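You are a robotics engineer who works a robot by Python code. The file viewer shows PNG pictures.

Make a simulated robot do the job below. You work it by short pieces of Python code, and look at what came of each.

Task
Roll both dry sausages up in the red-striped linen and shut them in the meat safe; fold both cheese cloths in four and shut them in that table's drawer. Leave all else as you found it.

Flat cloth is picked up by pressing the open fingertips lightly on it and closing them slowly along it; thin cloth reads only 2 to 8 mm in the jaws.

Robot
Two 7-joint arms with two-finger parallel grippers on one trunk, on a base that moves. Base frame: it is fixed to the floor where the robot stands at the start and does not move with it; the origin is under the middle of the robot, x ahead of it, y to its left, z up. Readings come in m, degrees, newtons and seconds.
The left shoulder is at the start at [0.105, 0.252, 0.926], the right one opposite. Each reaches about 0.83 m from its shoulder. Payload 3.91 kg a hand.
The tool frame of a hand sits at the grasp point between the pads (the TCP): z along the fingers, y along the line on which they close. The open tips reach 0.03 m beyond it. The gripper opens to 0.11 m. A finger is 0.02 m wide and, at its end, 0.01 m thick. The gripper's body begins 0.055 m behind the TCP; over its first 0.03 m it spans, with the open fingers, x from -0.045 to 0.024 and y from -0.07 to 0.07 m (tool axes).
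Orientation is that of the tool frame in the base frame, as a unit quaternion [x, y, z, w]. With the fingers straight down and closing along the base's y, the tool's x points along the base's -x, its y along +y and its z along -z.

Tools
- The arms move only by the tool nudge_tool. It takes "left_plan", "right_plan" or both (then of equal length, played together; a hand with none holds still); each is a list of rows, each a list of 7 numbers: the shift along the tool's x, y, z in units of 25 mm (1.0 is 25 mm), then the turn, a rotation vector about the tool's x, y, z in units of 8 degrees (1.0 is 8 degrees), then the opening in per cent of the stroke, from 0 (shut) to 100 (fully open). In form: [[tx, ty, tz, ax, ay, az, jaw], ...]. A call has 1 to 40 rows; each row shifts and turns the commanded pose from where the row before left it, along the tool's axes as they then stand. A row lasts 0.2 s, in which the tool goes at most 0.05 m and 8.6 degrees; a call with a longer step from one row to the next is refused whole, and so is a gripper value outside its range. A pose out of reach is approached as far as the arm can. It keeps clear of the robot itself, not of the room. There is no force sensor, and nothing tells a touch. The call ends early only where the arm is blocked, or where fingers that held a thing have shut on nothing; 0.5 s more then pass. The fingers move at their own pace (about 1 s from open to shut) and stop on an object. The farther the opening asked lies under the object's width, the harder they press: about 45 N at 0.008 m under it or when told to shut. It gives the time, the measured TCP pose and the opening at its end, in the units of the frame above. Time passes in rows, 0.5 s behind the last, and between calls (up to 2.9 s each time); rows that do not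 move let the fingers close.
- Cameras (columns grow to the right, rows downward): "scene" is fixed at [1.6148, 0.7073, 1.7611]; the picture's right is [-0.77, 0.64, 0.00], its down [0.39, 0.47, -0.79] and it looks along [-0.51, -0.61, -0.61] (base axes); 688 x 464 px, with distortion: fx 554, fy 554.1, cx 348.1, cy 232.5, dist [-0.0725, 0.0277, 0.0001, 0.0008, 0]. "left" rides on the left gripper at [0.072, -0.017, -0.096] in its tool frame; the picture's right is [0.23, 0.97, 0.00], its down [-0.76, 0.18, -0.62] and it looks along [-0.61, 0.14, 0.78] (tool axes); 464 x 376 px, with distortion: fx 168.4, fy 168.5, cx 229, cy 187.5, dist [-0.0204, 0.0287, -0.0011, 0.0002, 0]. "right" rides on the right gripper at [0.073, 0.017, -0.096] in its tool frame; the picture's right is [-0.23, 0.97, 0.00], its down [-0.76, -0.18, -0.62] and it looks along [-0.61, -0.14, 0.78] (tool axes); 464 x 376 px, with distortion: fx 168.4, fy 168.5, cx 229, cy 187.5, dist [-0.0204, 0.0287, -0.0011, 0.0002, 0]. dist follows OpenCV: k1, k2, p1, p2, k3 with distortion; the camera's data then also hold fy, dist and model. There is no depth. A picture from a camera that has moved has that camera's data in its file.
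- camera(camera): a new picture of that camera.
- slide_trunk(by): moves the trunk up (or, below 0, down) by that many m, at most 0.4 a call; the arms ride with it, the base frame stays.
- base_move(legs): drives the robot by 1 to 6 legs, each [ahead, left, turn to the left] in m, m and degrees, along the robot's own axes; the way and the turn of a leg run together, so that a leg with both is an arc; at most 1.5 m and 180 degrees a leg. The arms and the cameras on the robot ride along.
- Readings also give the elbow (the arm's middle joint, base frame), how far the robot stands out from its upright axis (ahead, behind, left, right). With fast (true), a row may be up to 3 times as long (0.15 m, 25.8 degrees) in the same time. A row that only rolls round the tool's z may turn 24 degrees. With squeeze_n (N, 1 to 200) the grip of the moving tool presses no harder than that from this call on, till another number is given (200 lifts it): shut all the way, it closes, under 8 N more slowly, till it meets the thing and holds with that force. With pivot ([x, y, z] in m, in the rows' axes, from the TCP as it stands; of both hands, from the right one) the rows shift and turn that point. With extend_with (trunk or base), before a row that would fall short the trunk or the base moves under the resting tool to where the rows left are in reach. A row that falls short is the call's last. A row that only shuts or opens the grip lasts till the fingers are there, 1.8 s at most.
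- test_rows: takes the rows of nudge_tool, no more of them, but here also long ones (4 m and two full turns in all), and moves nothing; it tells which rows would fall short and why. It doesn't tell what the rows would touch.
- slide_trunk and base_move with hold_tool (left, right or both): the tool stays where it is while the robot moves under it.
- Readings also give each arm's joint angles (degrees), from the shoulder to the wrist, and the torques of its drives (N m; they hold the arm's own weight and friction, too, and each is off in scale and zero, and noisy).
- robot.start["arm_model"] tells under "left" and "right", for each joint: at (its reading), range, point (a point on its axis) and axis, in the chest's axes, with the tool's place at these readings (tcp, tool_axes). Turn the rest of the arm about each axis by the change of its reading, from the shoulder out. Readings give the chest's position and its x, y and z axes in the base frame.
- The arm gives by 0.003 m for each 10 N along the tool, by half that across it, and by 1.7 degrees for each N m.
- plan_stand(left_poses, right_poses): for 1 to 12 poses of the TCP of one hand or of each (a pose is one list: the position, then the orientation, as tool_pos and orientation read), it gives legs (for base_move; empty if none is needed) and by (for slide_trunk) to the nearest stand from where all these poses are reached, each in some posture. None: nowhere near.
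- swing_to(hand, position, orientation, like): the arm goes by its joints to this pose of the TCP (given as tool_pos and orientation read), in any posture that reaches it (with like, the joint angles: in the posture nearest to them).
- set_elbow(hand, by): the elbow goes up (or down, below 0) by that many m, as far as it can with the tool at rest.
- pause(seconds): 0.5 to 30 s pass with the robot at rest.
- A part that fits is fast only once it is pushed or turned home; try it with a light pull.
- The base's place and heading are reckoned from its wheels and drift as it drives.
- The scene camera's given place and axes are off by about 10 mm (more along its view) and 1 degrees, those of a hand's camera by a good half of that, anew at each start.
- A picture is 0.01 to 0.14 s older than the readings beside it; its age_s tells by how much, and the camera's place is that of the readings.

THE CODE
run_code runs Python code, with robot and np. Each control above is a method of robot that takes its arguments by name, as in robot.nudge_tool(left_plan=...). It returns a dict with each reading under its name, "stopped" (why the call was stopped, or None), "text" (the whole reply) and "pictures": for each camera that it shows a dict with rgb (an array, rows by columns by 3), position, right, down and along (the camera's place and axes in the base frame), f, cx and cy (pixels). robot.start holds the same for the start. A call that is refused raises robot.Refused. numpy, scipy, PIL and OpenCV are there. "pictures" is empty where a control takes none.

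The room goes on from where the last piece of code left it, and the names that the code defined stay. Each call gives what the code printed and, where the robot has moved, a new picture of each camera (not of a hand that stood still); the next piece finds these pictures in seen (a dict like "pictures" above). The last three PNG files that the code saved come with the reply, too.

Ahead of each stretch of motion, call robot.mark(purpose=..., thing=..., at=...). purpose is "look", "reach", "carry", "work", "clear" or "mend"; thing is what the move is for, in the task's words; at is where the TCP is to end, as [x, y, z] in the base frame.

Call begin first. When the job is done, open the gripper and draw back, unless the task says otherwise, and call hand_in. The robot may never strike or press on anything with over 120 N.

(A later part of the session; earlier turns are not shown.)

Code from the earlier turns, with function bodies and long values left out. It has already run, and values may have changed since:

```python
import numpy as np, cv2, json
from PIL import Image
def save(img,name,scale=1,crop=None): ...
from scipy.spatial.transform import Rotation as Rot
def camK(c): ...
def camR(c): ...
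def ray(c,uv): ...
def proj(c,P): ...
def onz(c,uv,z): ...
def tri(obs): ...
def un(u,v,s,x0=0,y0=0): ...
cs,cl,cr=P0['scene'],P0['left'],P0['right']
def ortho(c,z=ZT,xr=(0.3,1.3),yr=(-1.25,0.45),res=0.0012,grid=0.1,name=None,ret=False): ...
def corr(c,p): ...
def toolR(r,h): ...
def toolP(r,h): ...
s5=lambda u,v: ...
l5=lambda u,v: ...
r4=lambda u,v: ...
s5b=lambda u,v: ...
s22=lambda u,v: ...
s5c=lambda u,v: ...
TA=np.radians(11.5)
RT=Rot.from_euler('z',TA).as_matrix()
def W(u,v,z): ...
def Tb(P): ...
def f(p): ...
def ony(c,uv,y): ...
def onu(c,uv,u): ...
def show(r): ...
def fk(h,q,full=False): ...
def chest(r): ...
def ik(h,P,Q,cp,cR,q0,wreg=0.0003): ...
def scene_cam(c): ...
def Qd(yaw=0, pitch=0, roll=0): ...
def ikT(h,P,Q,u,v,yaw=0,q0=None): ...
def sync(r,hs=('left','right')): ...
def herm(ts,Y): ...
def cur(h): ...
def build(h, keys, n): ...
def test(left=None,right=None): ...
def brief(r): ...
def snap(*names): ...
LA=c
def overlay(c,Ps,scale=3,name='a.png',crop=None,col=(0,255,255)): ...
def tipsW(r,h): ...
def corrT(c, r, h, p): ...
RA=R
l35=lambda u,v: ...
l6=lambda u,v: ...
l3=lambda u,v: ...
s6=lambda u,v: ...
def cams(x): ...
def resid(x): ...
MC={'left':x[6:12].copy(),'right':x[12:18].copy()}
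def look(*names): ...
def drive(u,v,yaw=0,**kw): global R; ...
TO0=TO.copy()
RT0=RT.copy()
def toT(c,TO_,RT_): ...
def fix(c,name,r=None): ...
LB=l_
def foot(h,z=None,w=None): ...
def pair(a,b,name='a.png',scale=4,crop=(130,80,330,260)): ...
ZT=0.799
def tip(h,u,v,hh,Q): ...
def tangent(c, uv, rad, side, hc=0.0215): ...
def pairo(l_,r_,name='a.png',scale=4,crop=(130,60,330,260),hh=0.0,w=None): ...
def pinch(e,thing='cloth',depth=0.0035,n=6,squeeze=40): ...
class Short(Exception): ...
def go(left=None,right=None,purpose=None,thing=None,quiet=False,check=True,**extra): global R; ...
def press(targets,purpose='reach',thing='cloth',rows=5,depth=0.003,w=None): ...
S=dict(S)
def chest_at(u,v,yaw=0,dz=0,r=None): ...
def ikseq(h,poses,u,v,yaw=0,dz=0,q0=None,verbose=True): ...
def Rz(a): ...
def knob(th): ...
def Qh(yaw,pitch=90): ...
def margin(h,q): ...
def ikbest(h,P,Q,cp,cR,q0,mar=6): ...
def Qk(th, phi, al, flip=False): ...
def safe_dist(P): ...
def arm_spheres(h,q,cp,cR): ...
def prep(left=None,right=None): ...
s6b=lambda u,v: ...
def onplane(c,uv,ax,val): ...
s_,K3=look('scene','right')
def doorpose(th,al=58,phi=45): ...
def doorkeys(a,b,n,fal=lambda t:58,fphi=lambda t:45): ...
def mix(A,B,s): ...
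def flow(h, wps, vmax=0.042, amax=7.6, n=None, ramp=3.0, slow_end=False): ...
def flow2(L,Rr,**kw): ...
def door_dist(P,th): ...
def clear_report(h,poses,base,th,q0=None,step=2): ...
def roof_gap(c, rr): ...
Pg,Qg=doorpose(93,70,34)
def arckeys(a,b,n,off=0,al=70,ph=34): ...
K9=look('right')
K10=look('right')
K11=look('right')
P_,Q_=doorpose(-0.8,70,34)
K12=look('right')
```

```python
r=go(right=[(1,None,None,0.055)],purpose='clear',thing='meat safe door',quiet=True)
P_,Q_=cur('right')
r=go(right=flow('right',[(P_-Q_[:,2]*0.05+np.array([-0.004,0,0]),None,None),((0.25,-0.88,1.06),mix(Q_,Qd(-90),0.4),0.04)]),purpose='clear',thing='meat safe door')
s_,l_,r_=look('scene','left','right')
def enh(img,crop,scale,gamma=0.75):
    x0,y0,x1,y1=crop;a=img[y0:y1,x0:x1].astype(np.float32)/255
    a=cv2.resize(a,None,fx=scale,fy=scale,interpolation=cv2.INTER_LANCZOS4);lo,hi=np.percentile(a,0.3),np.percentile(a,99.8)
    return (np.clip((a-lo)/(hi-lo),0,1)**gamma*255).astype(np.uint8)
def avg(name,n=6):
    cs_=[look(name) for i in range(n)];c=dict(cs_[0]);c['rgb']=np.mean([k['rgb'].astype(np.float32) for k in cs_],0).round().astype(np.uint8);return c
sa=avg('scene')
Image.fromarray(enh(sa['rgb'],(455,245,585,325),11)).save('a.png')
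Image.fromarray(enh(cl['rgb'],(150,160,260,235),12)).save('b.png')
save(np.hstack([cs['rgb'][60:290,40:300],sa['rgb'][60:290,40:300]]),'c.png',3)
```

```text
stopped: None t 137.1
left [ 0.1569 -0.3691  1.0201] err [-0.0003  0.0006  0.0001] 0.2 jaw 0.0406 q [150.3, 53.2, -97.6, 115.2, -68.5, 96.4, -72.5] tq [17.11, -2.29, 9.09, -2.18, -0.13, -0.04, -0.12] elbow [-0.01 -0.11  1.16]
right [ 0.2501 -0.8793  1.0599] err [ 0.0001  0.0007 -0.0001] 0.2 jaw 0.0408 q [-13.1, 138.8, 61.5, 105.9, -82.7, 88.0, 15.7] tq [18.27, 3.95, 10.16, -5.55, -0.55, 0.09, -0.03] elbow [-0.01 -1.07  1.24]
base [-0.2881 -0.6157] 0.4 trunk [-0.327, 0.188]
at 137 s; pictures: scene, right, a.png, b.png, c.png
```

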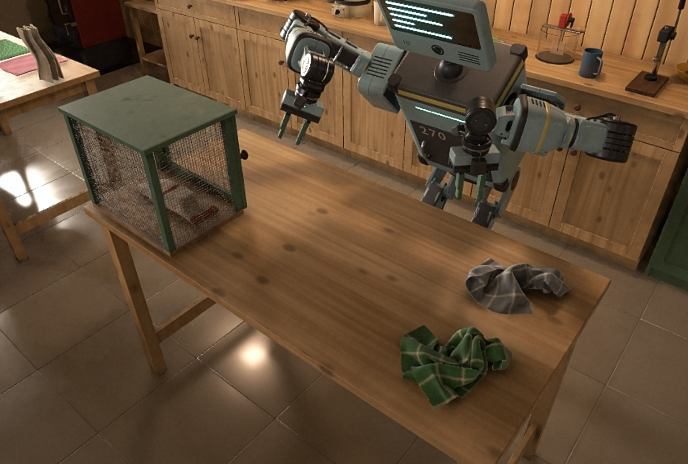

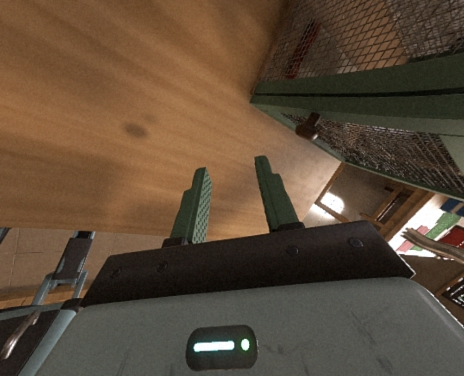

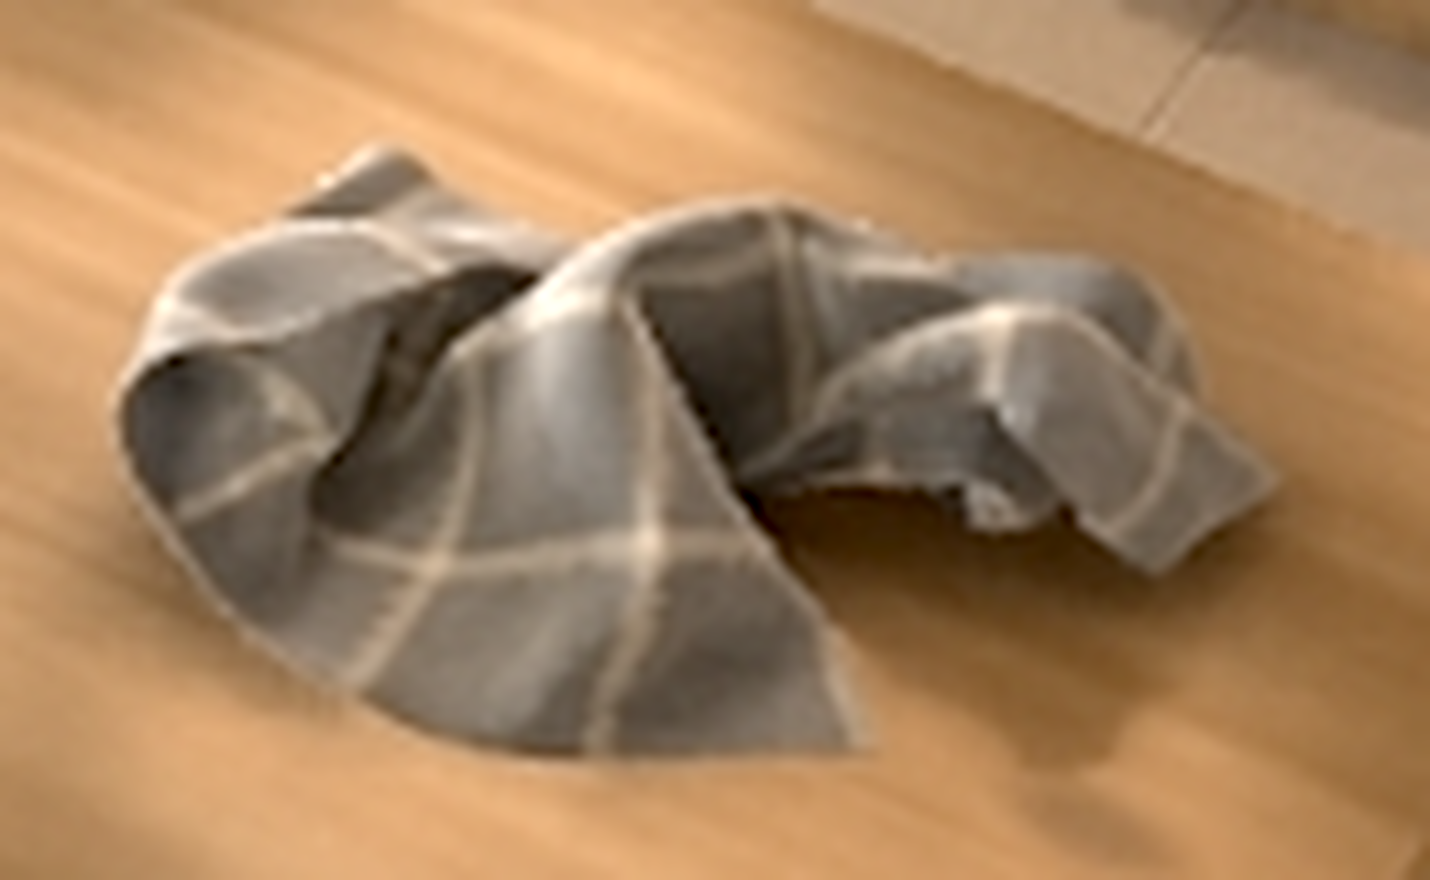

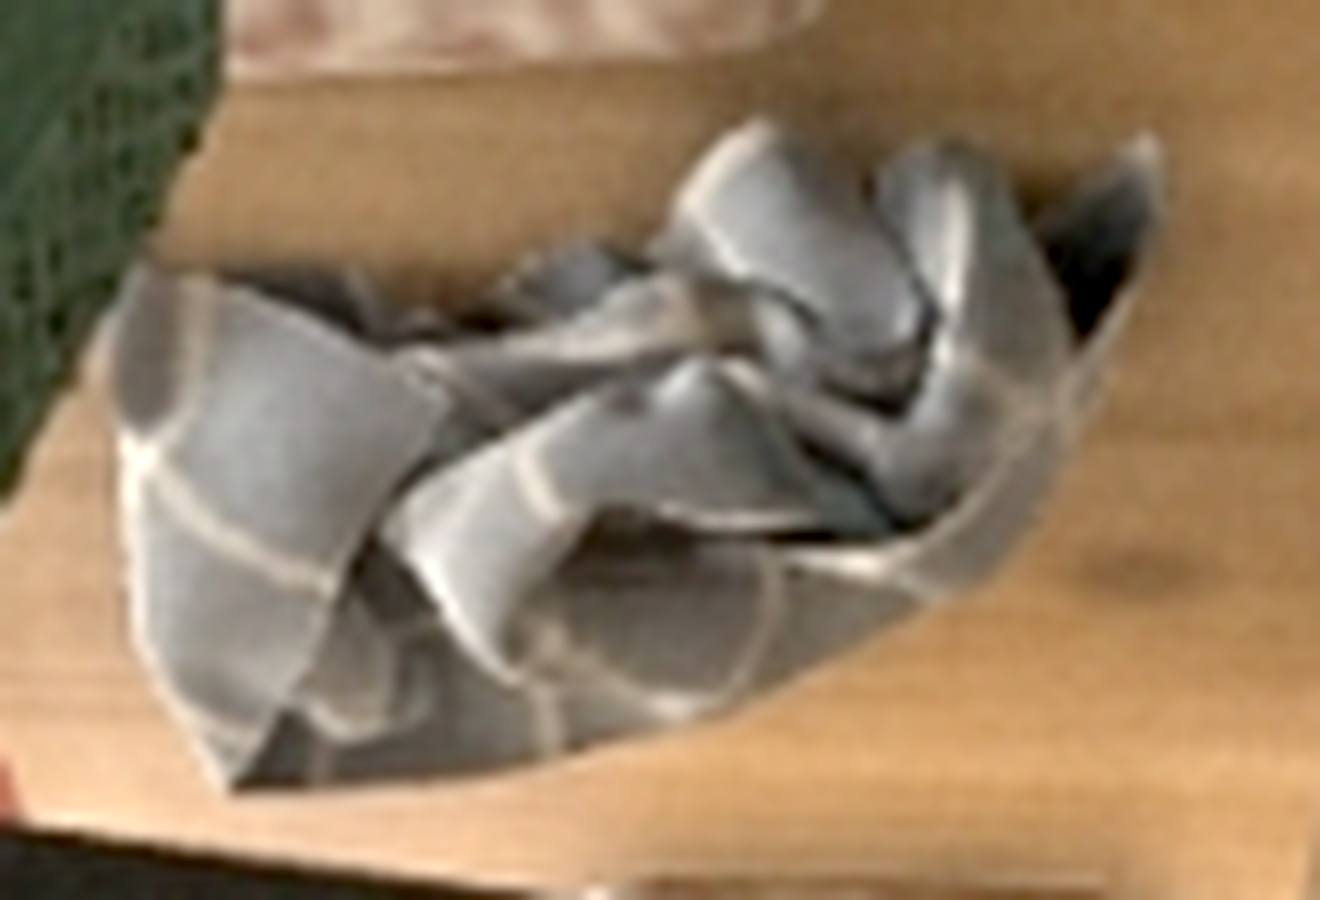

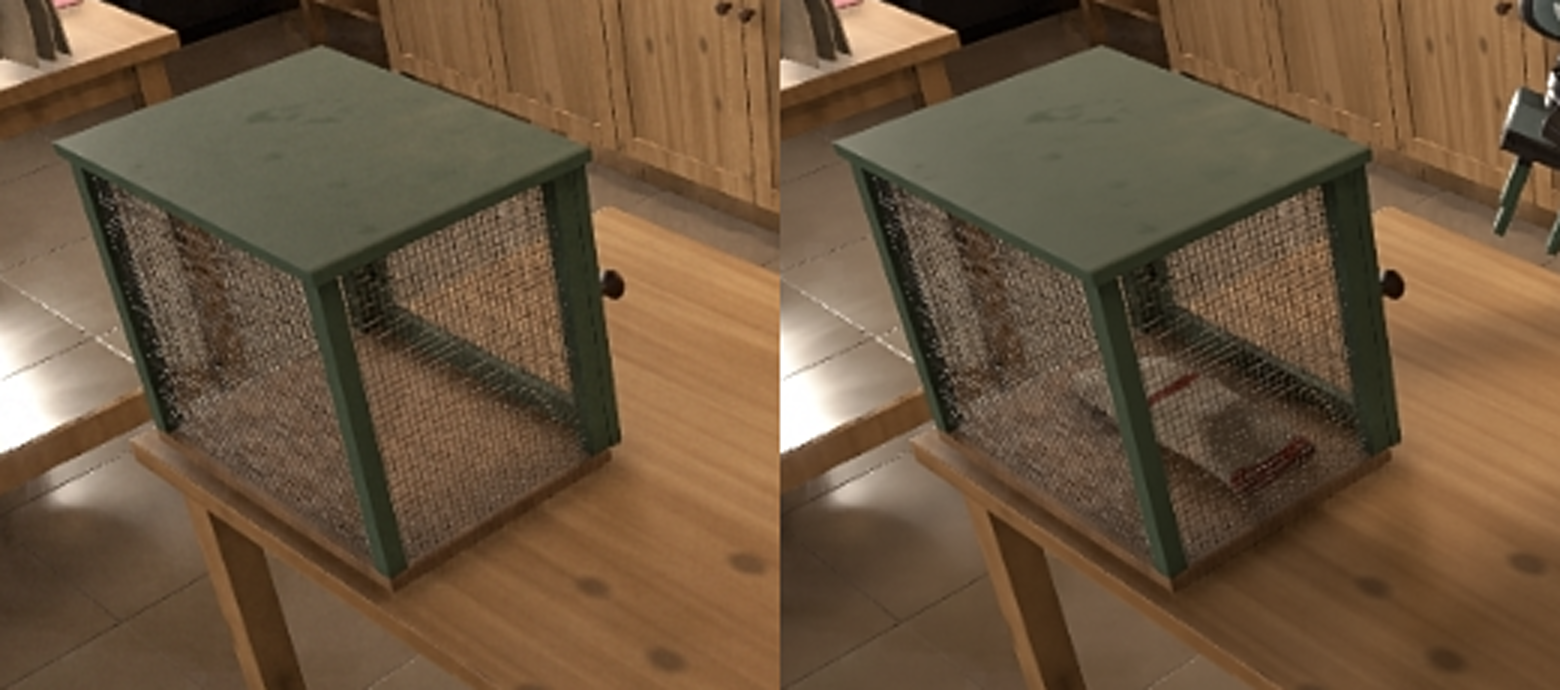

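```python
def fix0(c,name,r): return toT(corrT(c,r,name,MC[name]),TO0,RT0)
cl0,cr0,LA0=fix0(cl,'left',S),fix0(cr,'right',S),fix0(LA,'left',RA)
e11=lambda u,v:un(u,v,11,455,245);e12=lambda u,v:un(u,v,12,150,160)
print('B',tri([(LA0,l35(500,432)),(cl0,e12(452,402))]))
print('B fold',tri([(LA0,l35(622,115)),(cl0,e12(140,262)),(sa,e11(385,148))]))
print('A',tri([(LB,l3(944,519)),(sa,e11(873,750))]))
B_=tri([(LA0,l35(500,432)),(cl0,e12(452,402))])[0]
Image.fromarray(enh(LA['rgb'],(0,0,240,240),5.5)).save('a.png')
Image.fromarray(enh(LB['rgb'],(280,0,464,240),5.5)).save('b.png')
overlay(sa,[B_],11,'c.png',(455,245,585,325))
```

```text
B (array([ 0.1536, -0.2156,  0.8254]), [0.0008, 0.0008])
B fold (array([ 0.1343, -0.287 ,  0.8063]), [0.0044, 0.0055, 0.0018])
A (array([ 0.2368, -0.1119,  0.7924]), [0.0008, 0.0008])
at 137 s; pictures: a.png, b.png, c.png
```

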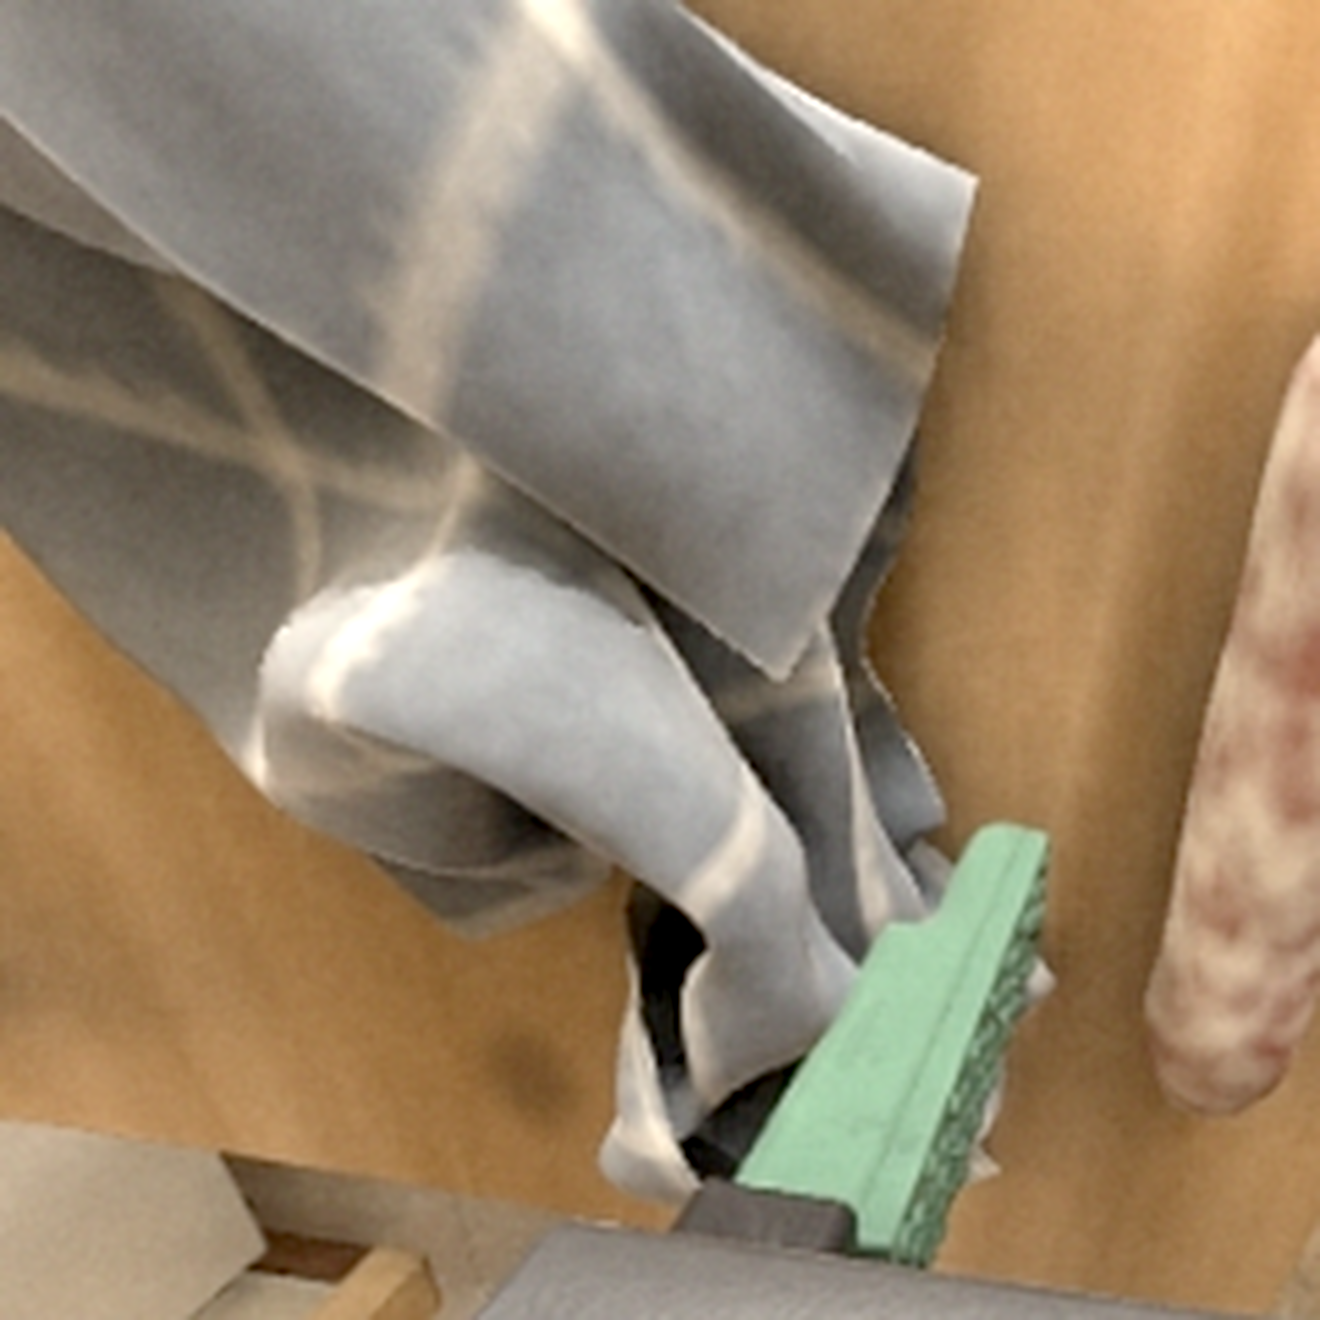

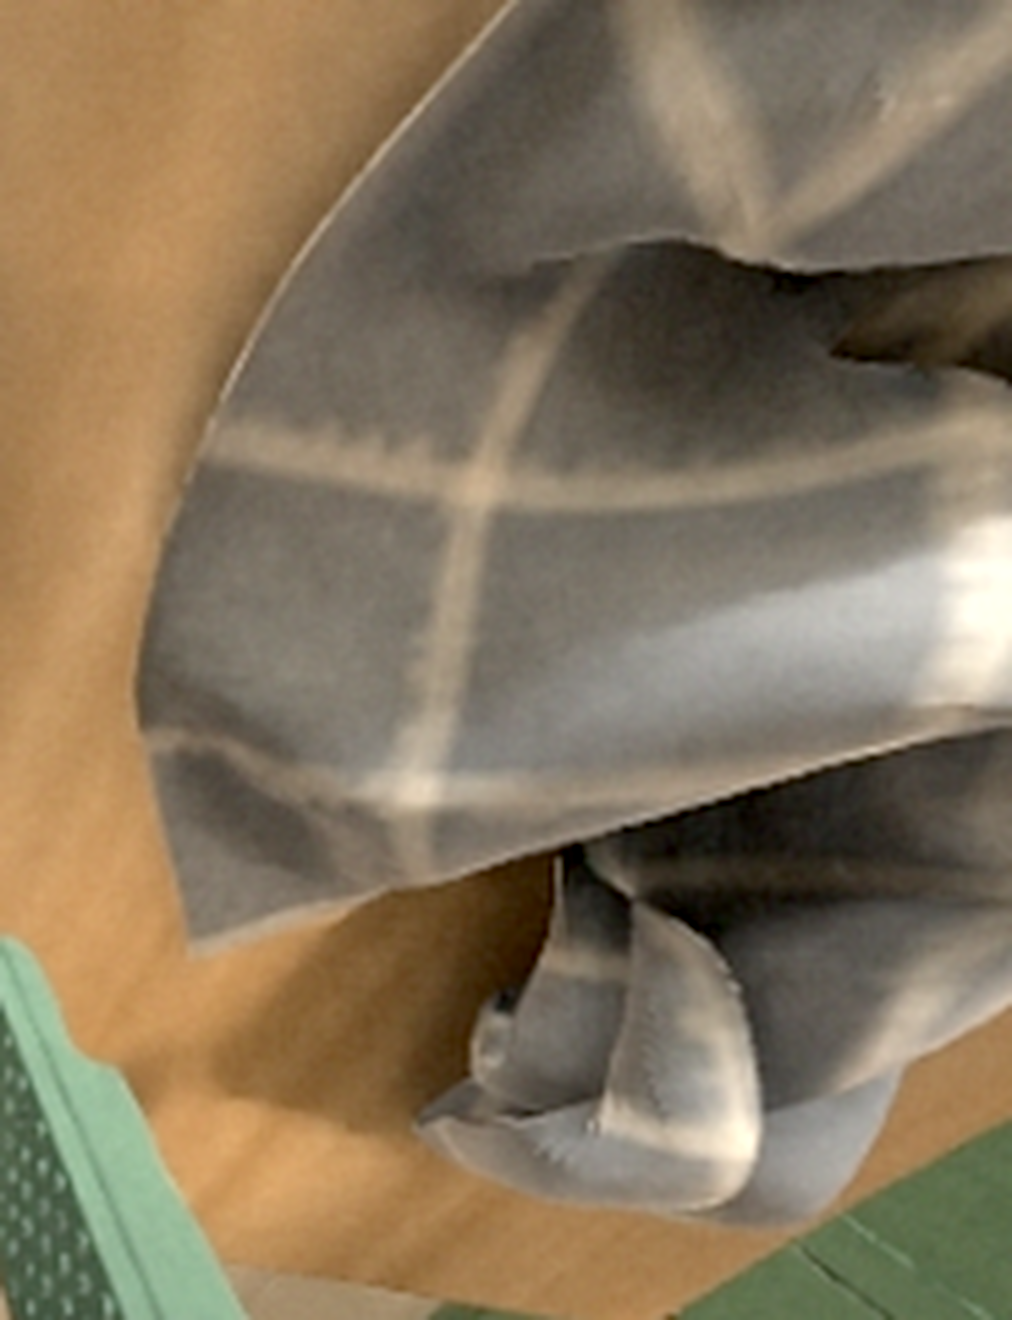

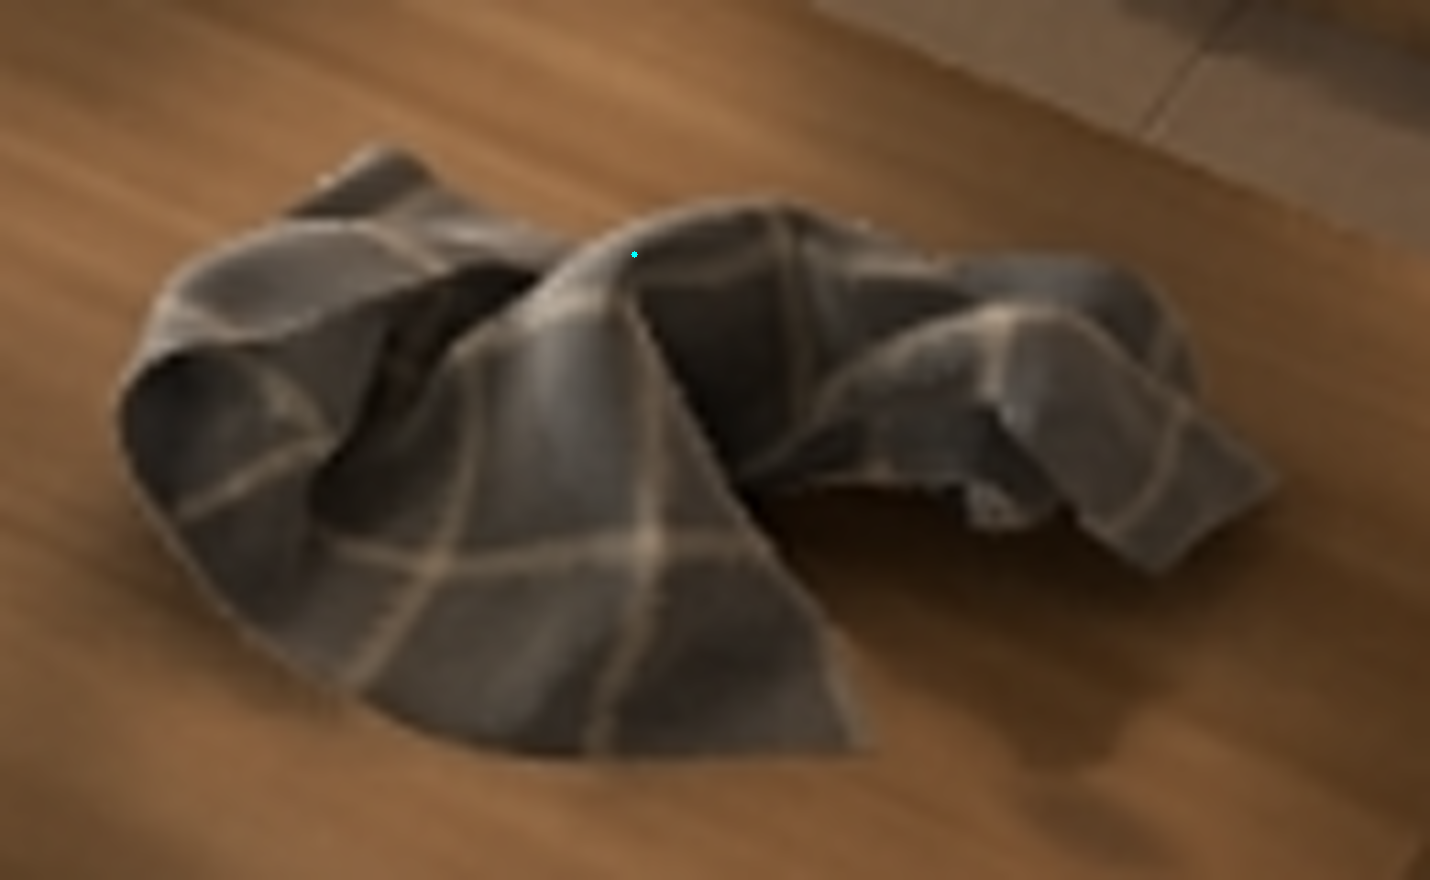

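```python
e55=lambda u,v:un(u,v,5.5)
B1=tri([(LA0,e55(415,412)),(cl0,e12(330,587)),(sa,e11(440,270))]);B2=tri([(LA0,e55(930,372)),(cl0,e12(205,277))]);BX=tri([(LA0,e55(555,20)),(cl0,e12(140,462)),(sa,e11(365,225))])
print(B_,B1,B2,BX)
print('ridge under B',tri([(LA0,e55(828,622)),(cl0,e12(425,358))]))
print('ridge top',tri([(LA0,e55(325,712)),(cl0,e12(510,682)),(sa,e11(625,300))]), tri([(LA0,e55(465,465)),(cl0,e12(392,530))]))
for n,uv in [('white cab',(1100,672)),('white cab2',(915,680)),('post',(1135,635))]: print(n,onz(cl0,l3(*uv),0))
print('LB cab',onz(LB,l3(300,665),0),onz(LB,l3(270,568),0),'green',onz(LB,l3(1110,715),0),onz(LA0,l35(1150,800),0),onz(LA0,l35(1280,685),0))
```

```text
[ 0.1536 -0.2156  0.8254] (array([ 0.198, -0.244,  0.836]), [0.0024, 0.001, 0.0016]) (array([ 0.137 , -0.2671,  0.809 ]), [0.0006, 0.0006]) (array([ 0.1773, -0.2821,  0.821 ]), [0.0057, 0.0036, 0.0089])
ridge under B (array([ 0.151 , -0.2234,  0.8142]), [0.0011, 0.0011])
ridge top (array([ 0.205 , -0.2019,  0.8552]), [0.0008, 0.0018, 0.0022]) (array([ 0.1983, -0.2338,  0.822 ]), [0.0025, 0.0025])
white cab [1.2198 1.3549 0.    ]
white cab2 [1.2856 0.7297 0.    ]
post [1.0342 1.3655 0.    ]
LB cab [1.2472 1.2015 0.    ] [1.2311 0.8138 0.    ] green [-1.286   0.8554  0.    ] [-1.1889  0.6211  0.    ] [-1.1903  0.1917  0.    ]
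at 137 s; pictures: none, as the robot has not moved
```

```python
robot.mark(purpose='reach',thing='grey cheese cloth',at=[float(a) for a in W(0.237,-0.135,0.83)])
r=drive(-0.265,-0.28,0)
r=robot.slide_trunk(by=0.15,hold_tool='both');R=r;sync(r);brief(r);print(r['chest position'],r['chest axes'])
cp,cR=chest_at(*Tb([*R['robot x, y, heading'][:2],0])[:2],0)
qq,e=ikbest('right',(0.17,-0.55,1.02),Qd(-60),cp,cR,np.array([130,35,-100,110,-80,80,-40.]));print(qq,e)
```

```text
stopped: None t 140.4
left [ 0.1863 -0.0335  1.0195] err [0. 0. 0.] 0.0 jaw 0.0406 q [150.2, 53.2, -97.6, 115.2, -68.5, 96.4, -72.5] tq [17.14, -2.36, 9.55, -2.19, -0.04, -0.01, -0.09] elbow [0.02 0.22 1.16]
right [ 0.2749 -0.5445  1.0598] err [0. 0. 0.] 0.0 jaw 0.0408 q [-13.1, 138.8, 61.5, 105.9, -82.7, 88.0, 15.8] tq [18.8, 3.08, 10.4, -5.37, -0.56, 0.15, 0.0] elbow [ 0.02 -0.73  1.24]
base [-0.2565 -0.2746] -0.2 trunk [-0.326, 0.188]
stopped: None t 143.4
left [ 0.1863 -0.0347  1.0188] err [0. 0. 0.] 0.0 jaw 0.0406 q [122.1, 49.4, -113.1, 111.5, -83.9, 76.4, -75.5] tq [19.77, -0.76, 10.13, -0.77, -0.01, 0.16, -0.07] elbow [0.01 0.21 1.28]
right [ 0.2754 -0.5463  1.0585] err [0. 0. 0.] 0.0 jaw 0.0408 q [-43.2, 144.4, 49.1, 103.5, -95.2, 69.1, 24.0] tq [22.37, 2.61, 10.58, -4.0, -0.37, 0.32, 0.01] elbow [ 0.02 -0.71  1.35]
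base [-0.2566 -0.2749] -0.2 trunk [-0.476, 0.038]
[0.219, 0.0032, 1.2284] [[0.944, 0.1847, -0.2733], [-0.192, 0.9814, 0.0], [0.2682, 0.0524, 0.9619]]
[ 120.8509   55.251  -110.9347  114.487   -85.7108   78.7797  -62.9791] 0.0001116823554168014
at 143 s; pictures: scene, right, left
```

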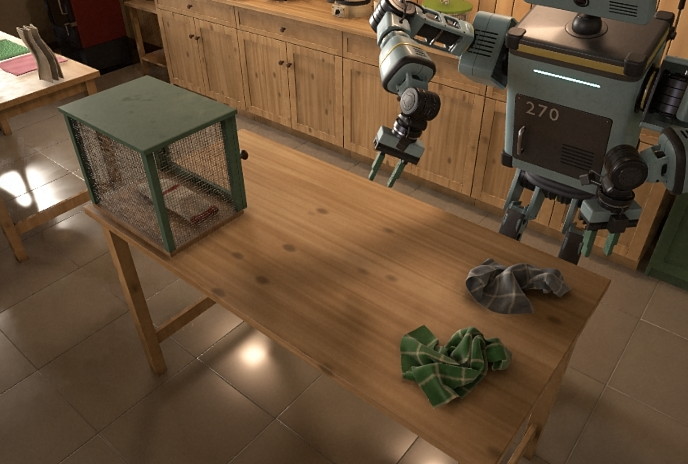

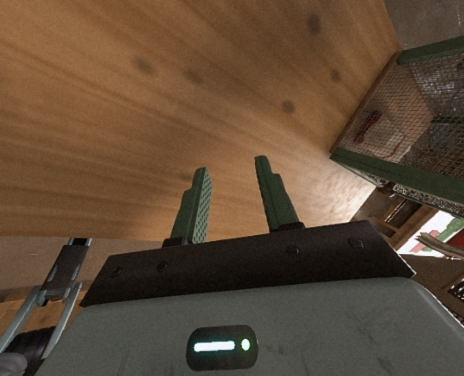

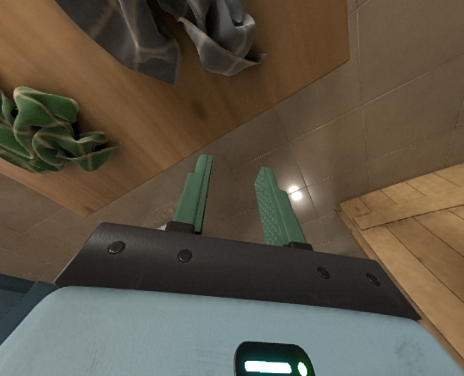

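```python
BASE=lambda:(*Tb([*R['robot x, y, heading'][:2],0])[:2],R['robot x, y, heading'][2]-np.degrees(TA))
cp,cR=chest_at(*BASE())
for yaw in (-90,90):
  for roll in (45,65):
    for P in [(0.2,-0.42,1.05),(0.2,-0.27,0.97)]:
        qq,e=ikbest('right',P,Qd(yaw,0,roll),cp,cR,np.array([120,40,-105,110,-85,50,-40. if yaw<0 else 120]));print(yaw,roll,P,qq.round(0),round(e,2),(cp+cR@fk('right',qq,True)[2][3]).round(2))
for P,Q in [((0.2,-0.2,1.28),Qd(0)),((0.2,-0.2,1.28),Qd(90)),((0.22,-0.2,1.28),Qd(0,30))]:
    qq,e=ikbest('left',P,Q,cp,cR,np.array(R['left_joint angles']));print(P,qq.round(0),round(e,2))
```

```text
-90 45 (0.2, -0.42, 1.05) [106.  53. -97. 107. -58.  50. -51.] 0.0 [-0.01 -0.78  1.22]
-90 45 (0.2, -0.27, 0.97) [  99.   30. -102.   99.  -74.   35.  -35.] 0.0 [ 0.07 -0.67  1.18]
-90 65 (0.2, -0.42, 1.05) [ 90.  57. -85. 104. -40.  46. -73.] 0.0 [-0.03 -0.79  1.17]
-90 65 (0.2, -0.27, 0.97) [ 81.  35. -86.  97. -58.  32. -62.] 0.0 [ 0.03 -0.7   1.1 ]
90 45 (0.2, -0.42, 1.05) [ 109.   53. -100.  107.  -56.   49.  128.] 0.0 [-0.01 -0.78  1.23]
90 45 (0.2, -0.27, 0.97) [ 101.   30. -104.   99.  -72.   34.  144.] 0.0 [ 0.07 -0.67  1.19]
90 65 (0.2, -0.42, 1.05) [ 91.  57. -87. 104. -38.  45. 106.] 0.0 [-0.03 -0.79  1.17]
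90 65 (0.2, -0.27, 0.97) [ 83.  35. -89.  97. -55.  30. 117.] 0.0 [ 0.04 -0.7   1.11]
(0.2, -0.2, 1.28) [ 137.   20.  -91.   83.  -62.  103. -114.] 0.0
(0.2, -0.2, 1.28) [ 144.   19. -102.   83.  -54.   96.  -28.] 0.0
(0.22, -0.2, 1.28) [ 143.   26.  -96.  102.  -85.   86. -104.] 0.0
at 143 s; pictures: none, as the robot has not moved
```

```python
def swing(h,P,Q,like=None):
    global R
    kw=dict(hand=h,position=[float(a) for a in W(*P)],orientation=[float(a) for a in Rot.from_matrix(RT@Q).as_quat()])
    if like is not None: kw['like']=[float(a) for a in like]
    r=robot.swing_to(**kw);R=r;sync(r,[h]);brief(r);return r
Pw,Qw=(0.2,-0.47,1.10),Qd(-90,0,65)
qq,e=ikbest('right',Pw,Qw,cp,cR,np.array([90,57,-85,104,-40,46,-73.]))
robot.mark(purpose='reach',thing='grey cheese cloth',at=[float(a) for a in W(*Pw)])
r=swing('right',Pw,Qw,qq)
r=go(left=flow('left',[((0.225,-0.11,0.93),Qd(15),0.032),((0.237,-0.134,0.875),Qd(0),0.032)]),purpose='reach',thing='grey cheese cloth')
s_,l_,r_=look('scene','left','right');overlay(l_,foot('left',ZT),3,'a.png');save(r_['rgb'],'b.png',3)
```

```text
stopped: None t 149.0
left [ 0.1858 -0.0347  1.0202] err [-0.0005  0.      0.0014] 0.2 jaw 0.0406 q [123.3, 49.3, -113.9, 111.7, -83.4, 76.1, -75.5] tq [19.45, -1.37, 9.73, -0.91, -0.12, -0.03, -0.1] elbow [0.01 0.21 1.28]
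right [ 0.1995 -0.4705  1.1003] err [0. 0. 0.] 0.0 jaw 0.0408 q [90.5, 63.1, -77.2, 103.4, -38.2, 55.5, -70.6] tq [17.6, 2.49, 12.97, 0.82, 1.15, -0.24, -0.05] elbow [-0.06 -0.81  1.18]
base [-0.2567 -0.2749] -0.2 trunk [-0.476, 0.038]
stopped: None t 151.1
left [ 0.2373 -0.1342  0.8767] err [ 0.0003 -0.0002  0.0017] 0.5 jaw 0.0316 q [103.8, 27.3, -114.1, 89.5, -92.2, 64.6, -116.2] tq [23.41, 0.45, 9.47, -0.13, -0.08, 0.06, -0.12] elbow [0.09 0.1  1.2 ]
right [ 0.1996 -0.4704  1.1004] err [0.0001 0.0001 0.0001] 0.2 jaw 0.0408 q [90.5, 63.0, -77.2, 103.3, -38.2, 55.6, -70.6] tq [17.55, 2.7, 12.67, 0.79, 1.09, -0.34, -0.06] elbow [-0.06 -0.81  1.18]
base [-0.2567 -0.2749] -0.2 trunk [-0.476, 0.038]
at 151 s; pictures: scene, right, left, a.png, b.png
```

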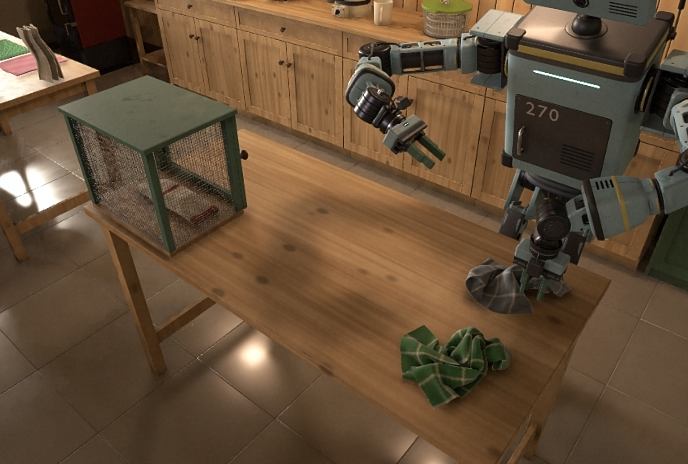

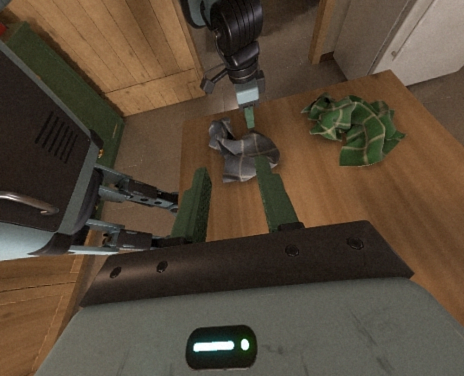

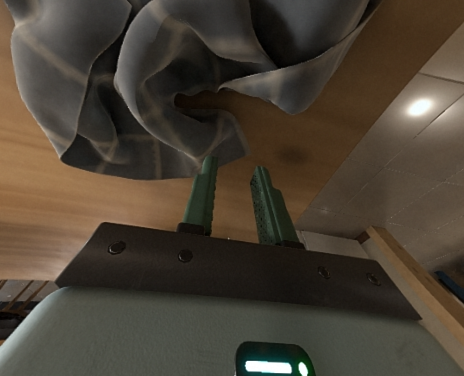

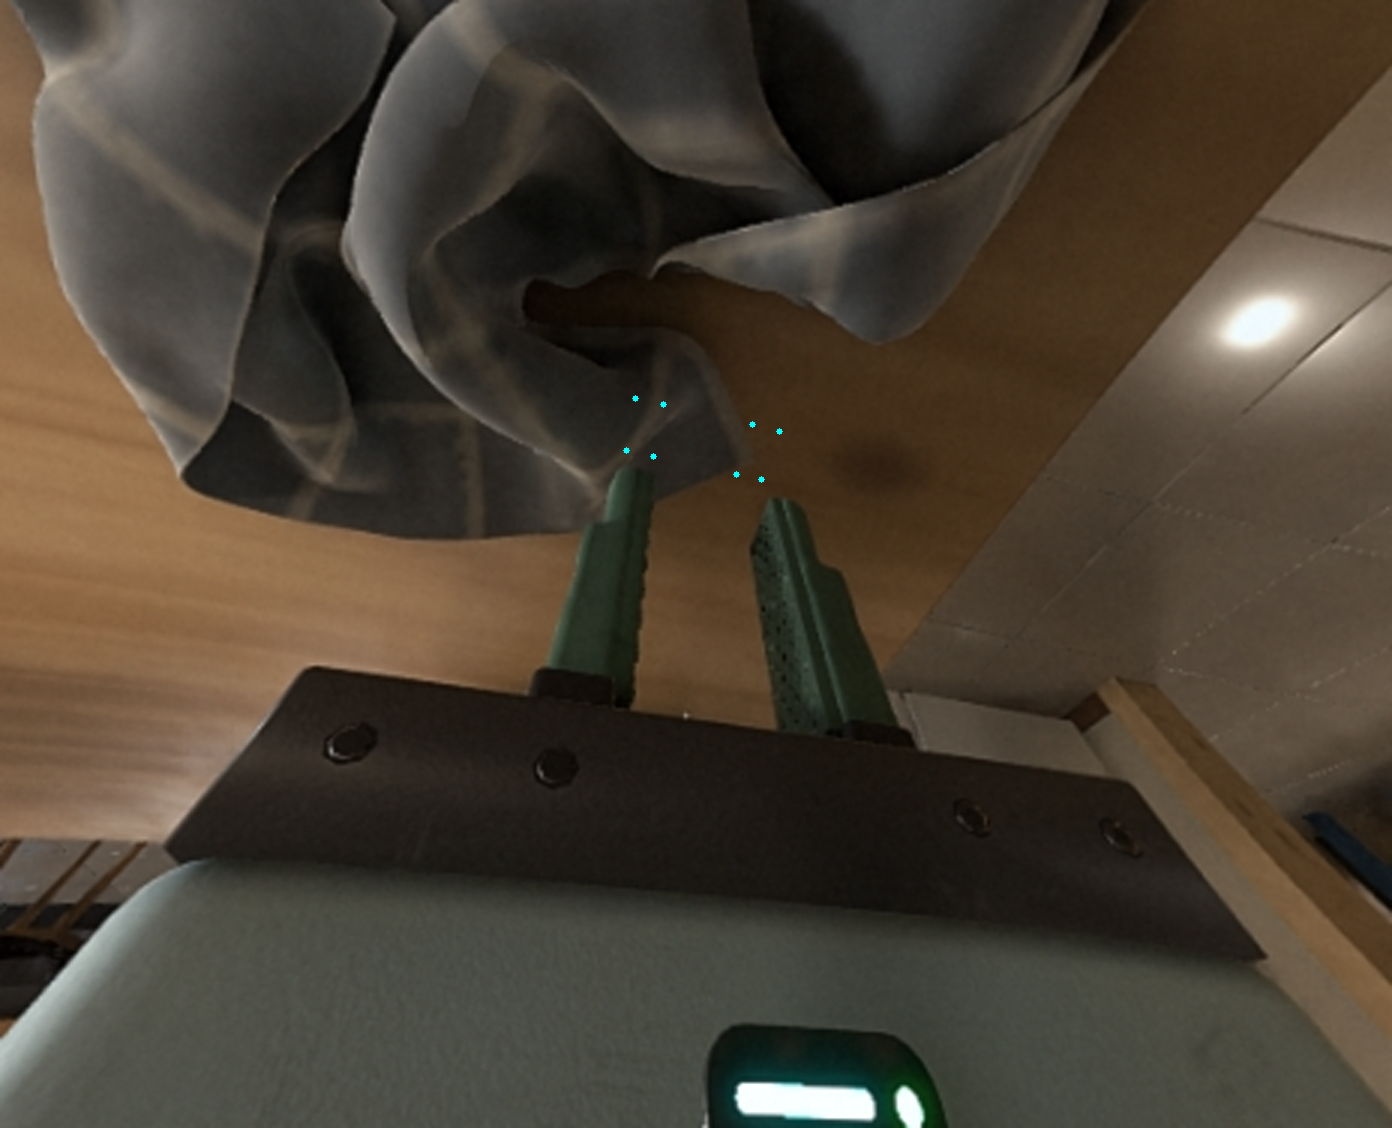

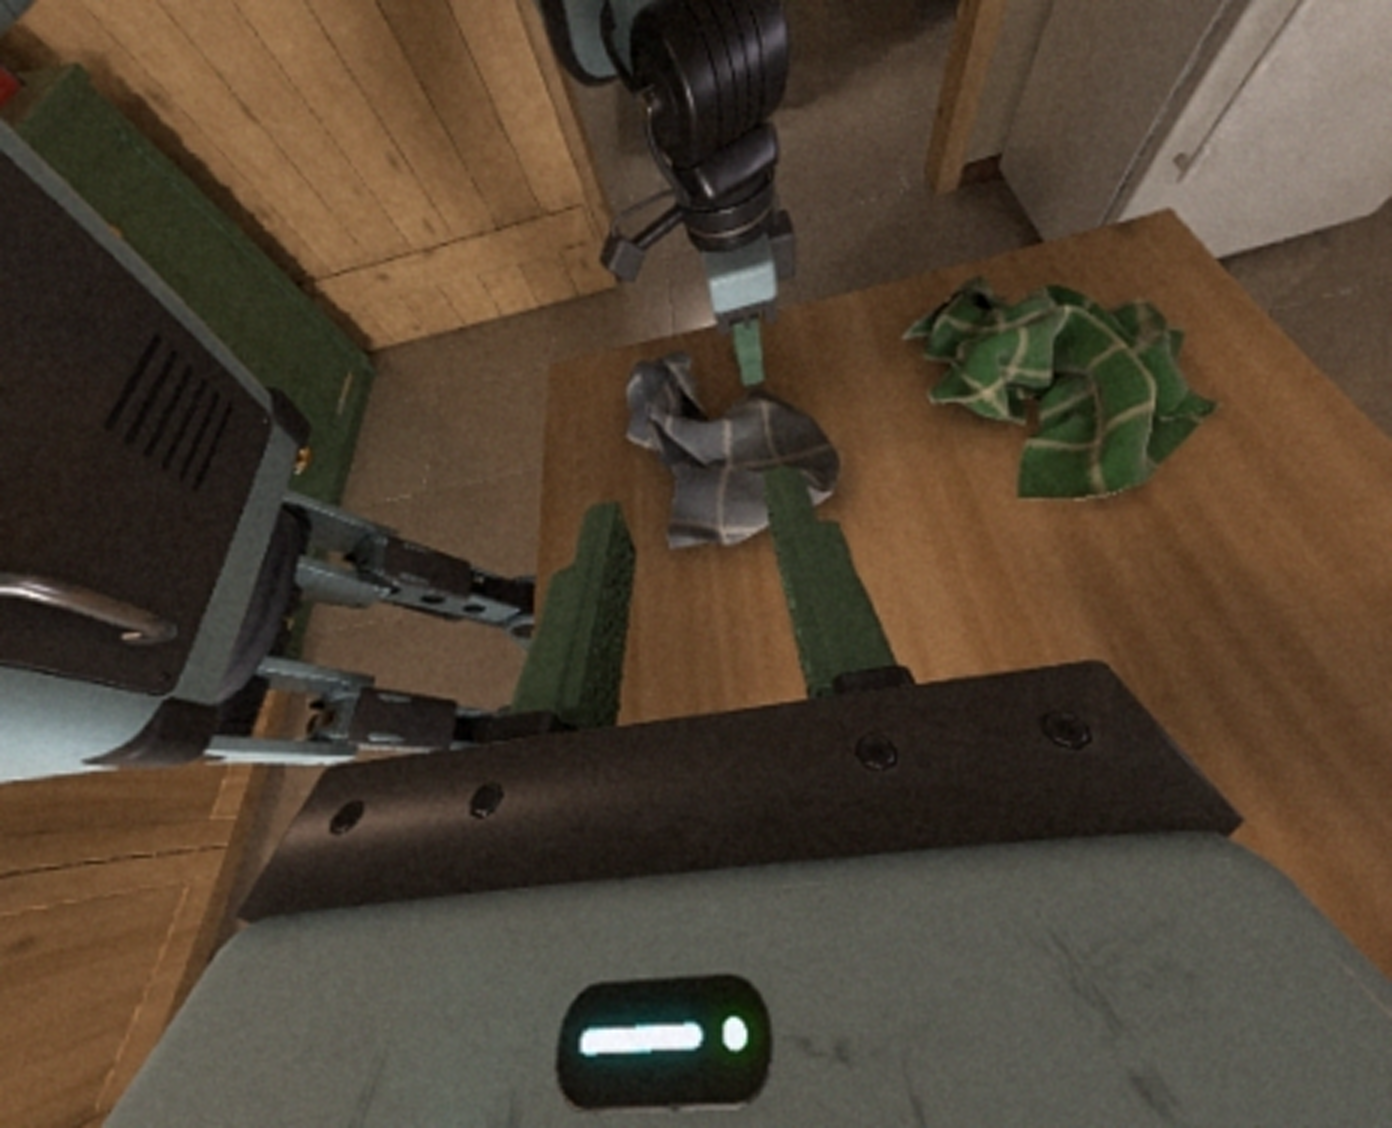

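```python
A_=onz(l_,l3(752,462),ZT);print(A_,onz(l_,l3(655,502),ZT+.003),onz(l_,l3(700,350),ZT+.003),onz(l_,l3(880,465),ZT),tri([(l_,l3(595,485)),(sa,e11(652,540))]))
RW=r_
e=press({'left':(A_[0]-0.002,A_[1]-0.022,Qd(5))},thing='grey cheese cloth',w=0.03)
l1=look('left');save(l1['rgb'],'a.png',4,(80,40,340,260))
```

```text
[ 0.2414 -0.114   0.799 ] [ 0.2647 -0.1457  0.802 ] [ 0.2066 -0.1425  0.802 ] [ 0.2315 -0.0676  0.799 ] (array([ 0.2462, -0.1678,  0.8294]), [0.001, 0.001])
press {'left': 0.0032} {'left': (array([ 0.24  , -0.1366,  0.8292]), [21.53, -0.13, 7.38, -0.14, -0.17, -0.13, -0.08])}
at 153 s; pictures: scene, left, a.png
```

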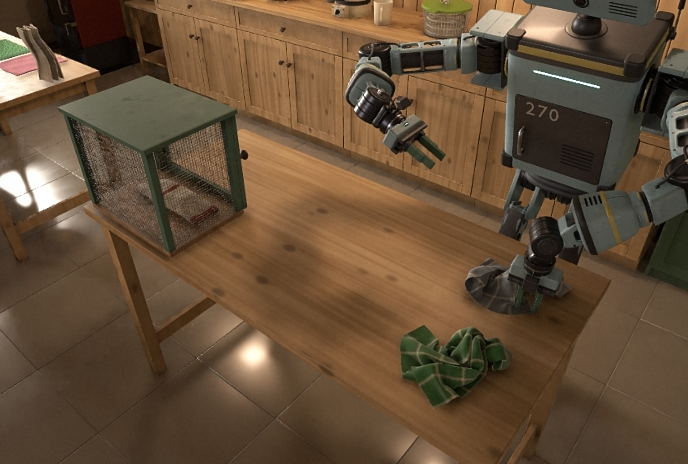

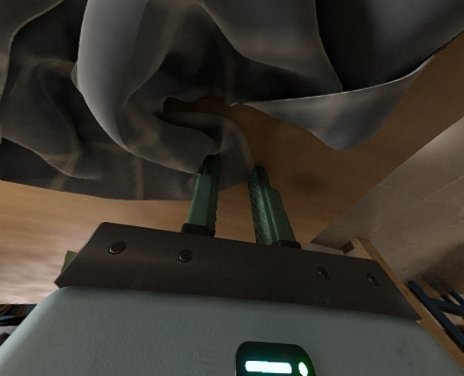

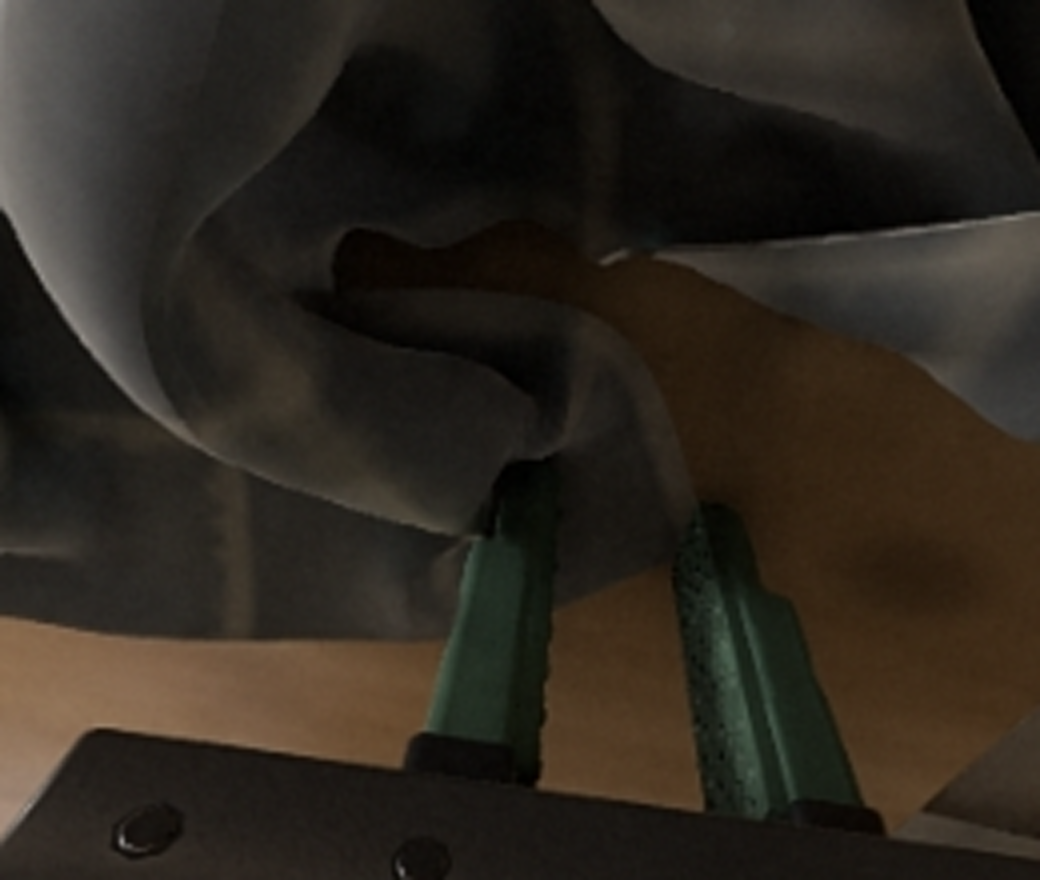

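```python
r=pinch(e,'grey cheese cloth',n=5)
if r['left_gripper_width']>0.0008:
    r=go(left=flow('left',[((0.238,-0.138,0.90),None,None),((0.225,-0.16,1.08),Qd(5),None),((0.21,-0.18,1.27),Qd(5),None)],vmax=0.03,ramp=3,slow_end=True),purpose='work',thing='grey cheese cloth')
s_,l_,r_=look('scene','left','right');save(s_['rgb'],'a.png',4,(400,40,688,340));save(r_['rgb'],'b.png',3)
```

```text
jaws {'left': 0.0018} {'left': array([ 0.2401, -0.1371,  0.8292])}
stopped: None t 159.1
left [ 0.2097 -0.179   1.2713] err [-0.0003  0.001   0.0013] 0.3 jaw 0.0018 q [138.0, 22.8, -94.8, 83.3, -61.2, 100.7, -112.2] tq [22.2, 0.07, 9.24, -2.94, -0.07, 0.11, -0.08] elbow [0.05 0.08 1.39]
right [ 0.1997 -0.4705  1.1002] err [ 0.0002 -0.     -0.0001] 0.0 jaw 0.0408 q [90.4, 63.0, -77.2, 103.3, -38.1, 55.6, -70.6] tq [18.0, 2.72, 12.57, 1.08, 1.05, -0.35, -0.01] elbow [-0.06 -0.81  1.18]
base [-0.2566 -0.2749] -0.2 trunk [-0.476, 0.038]
at 159 s; pictures: scene, left, a.png, b.png
```

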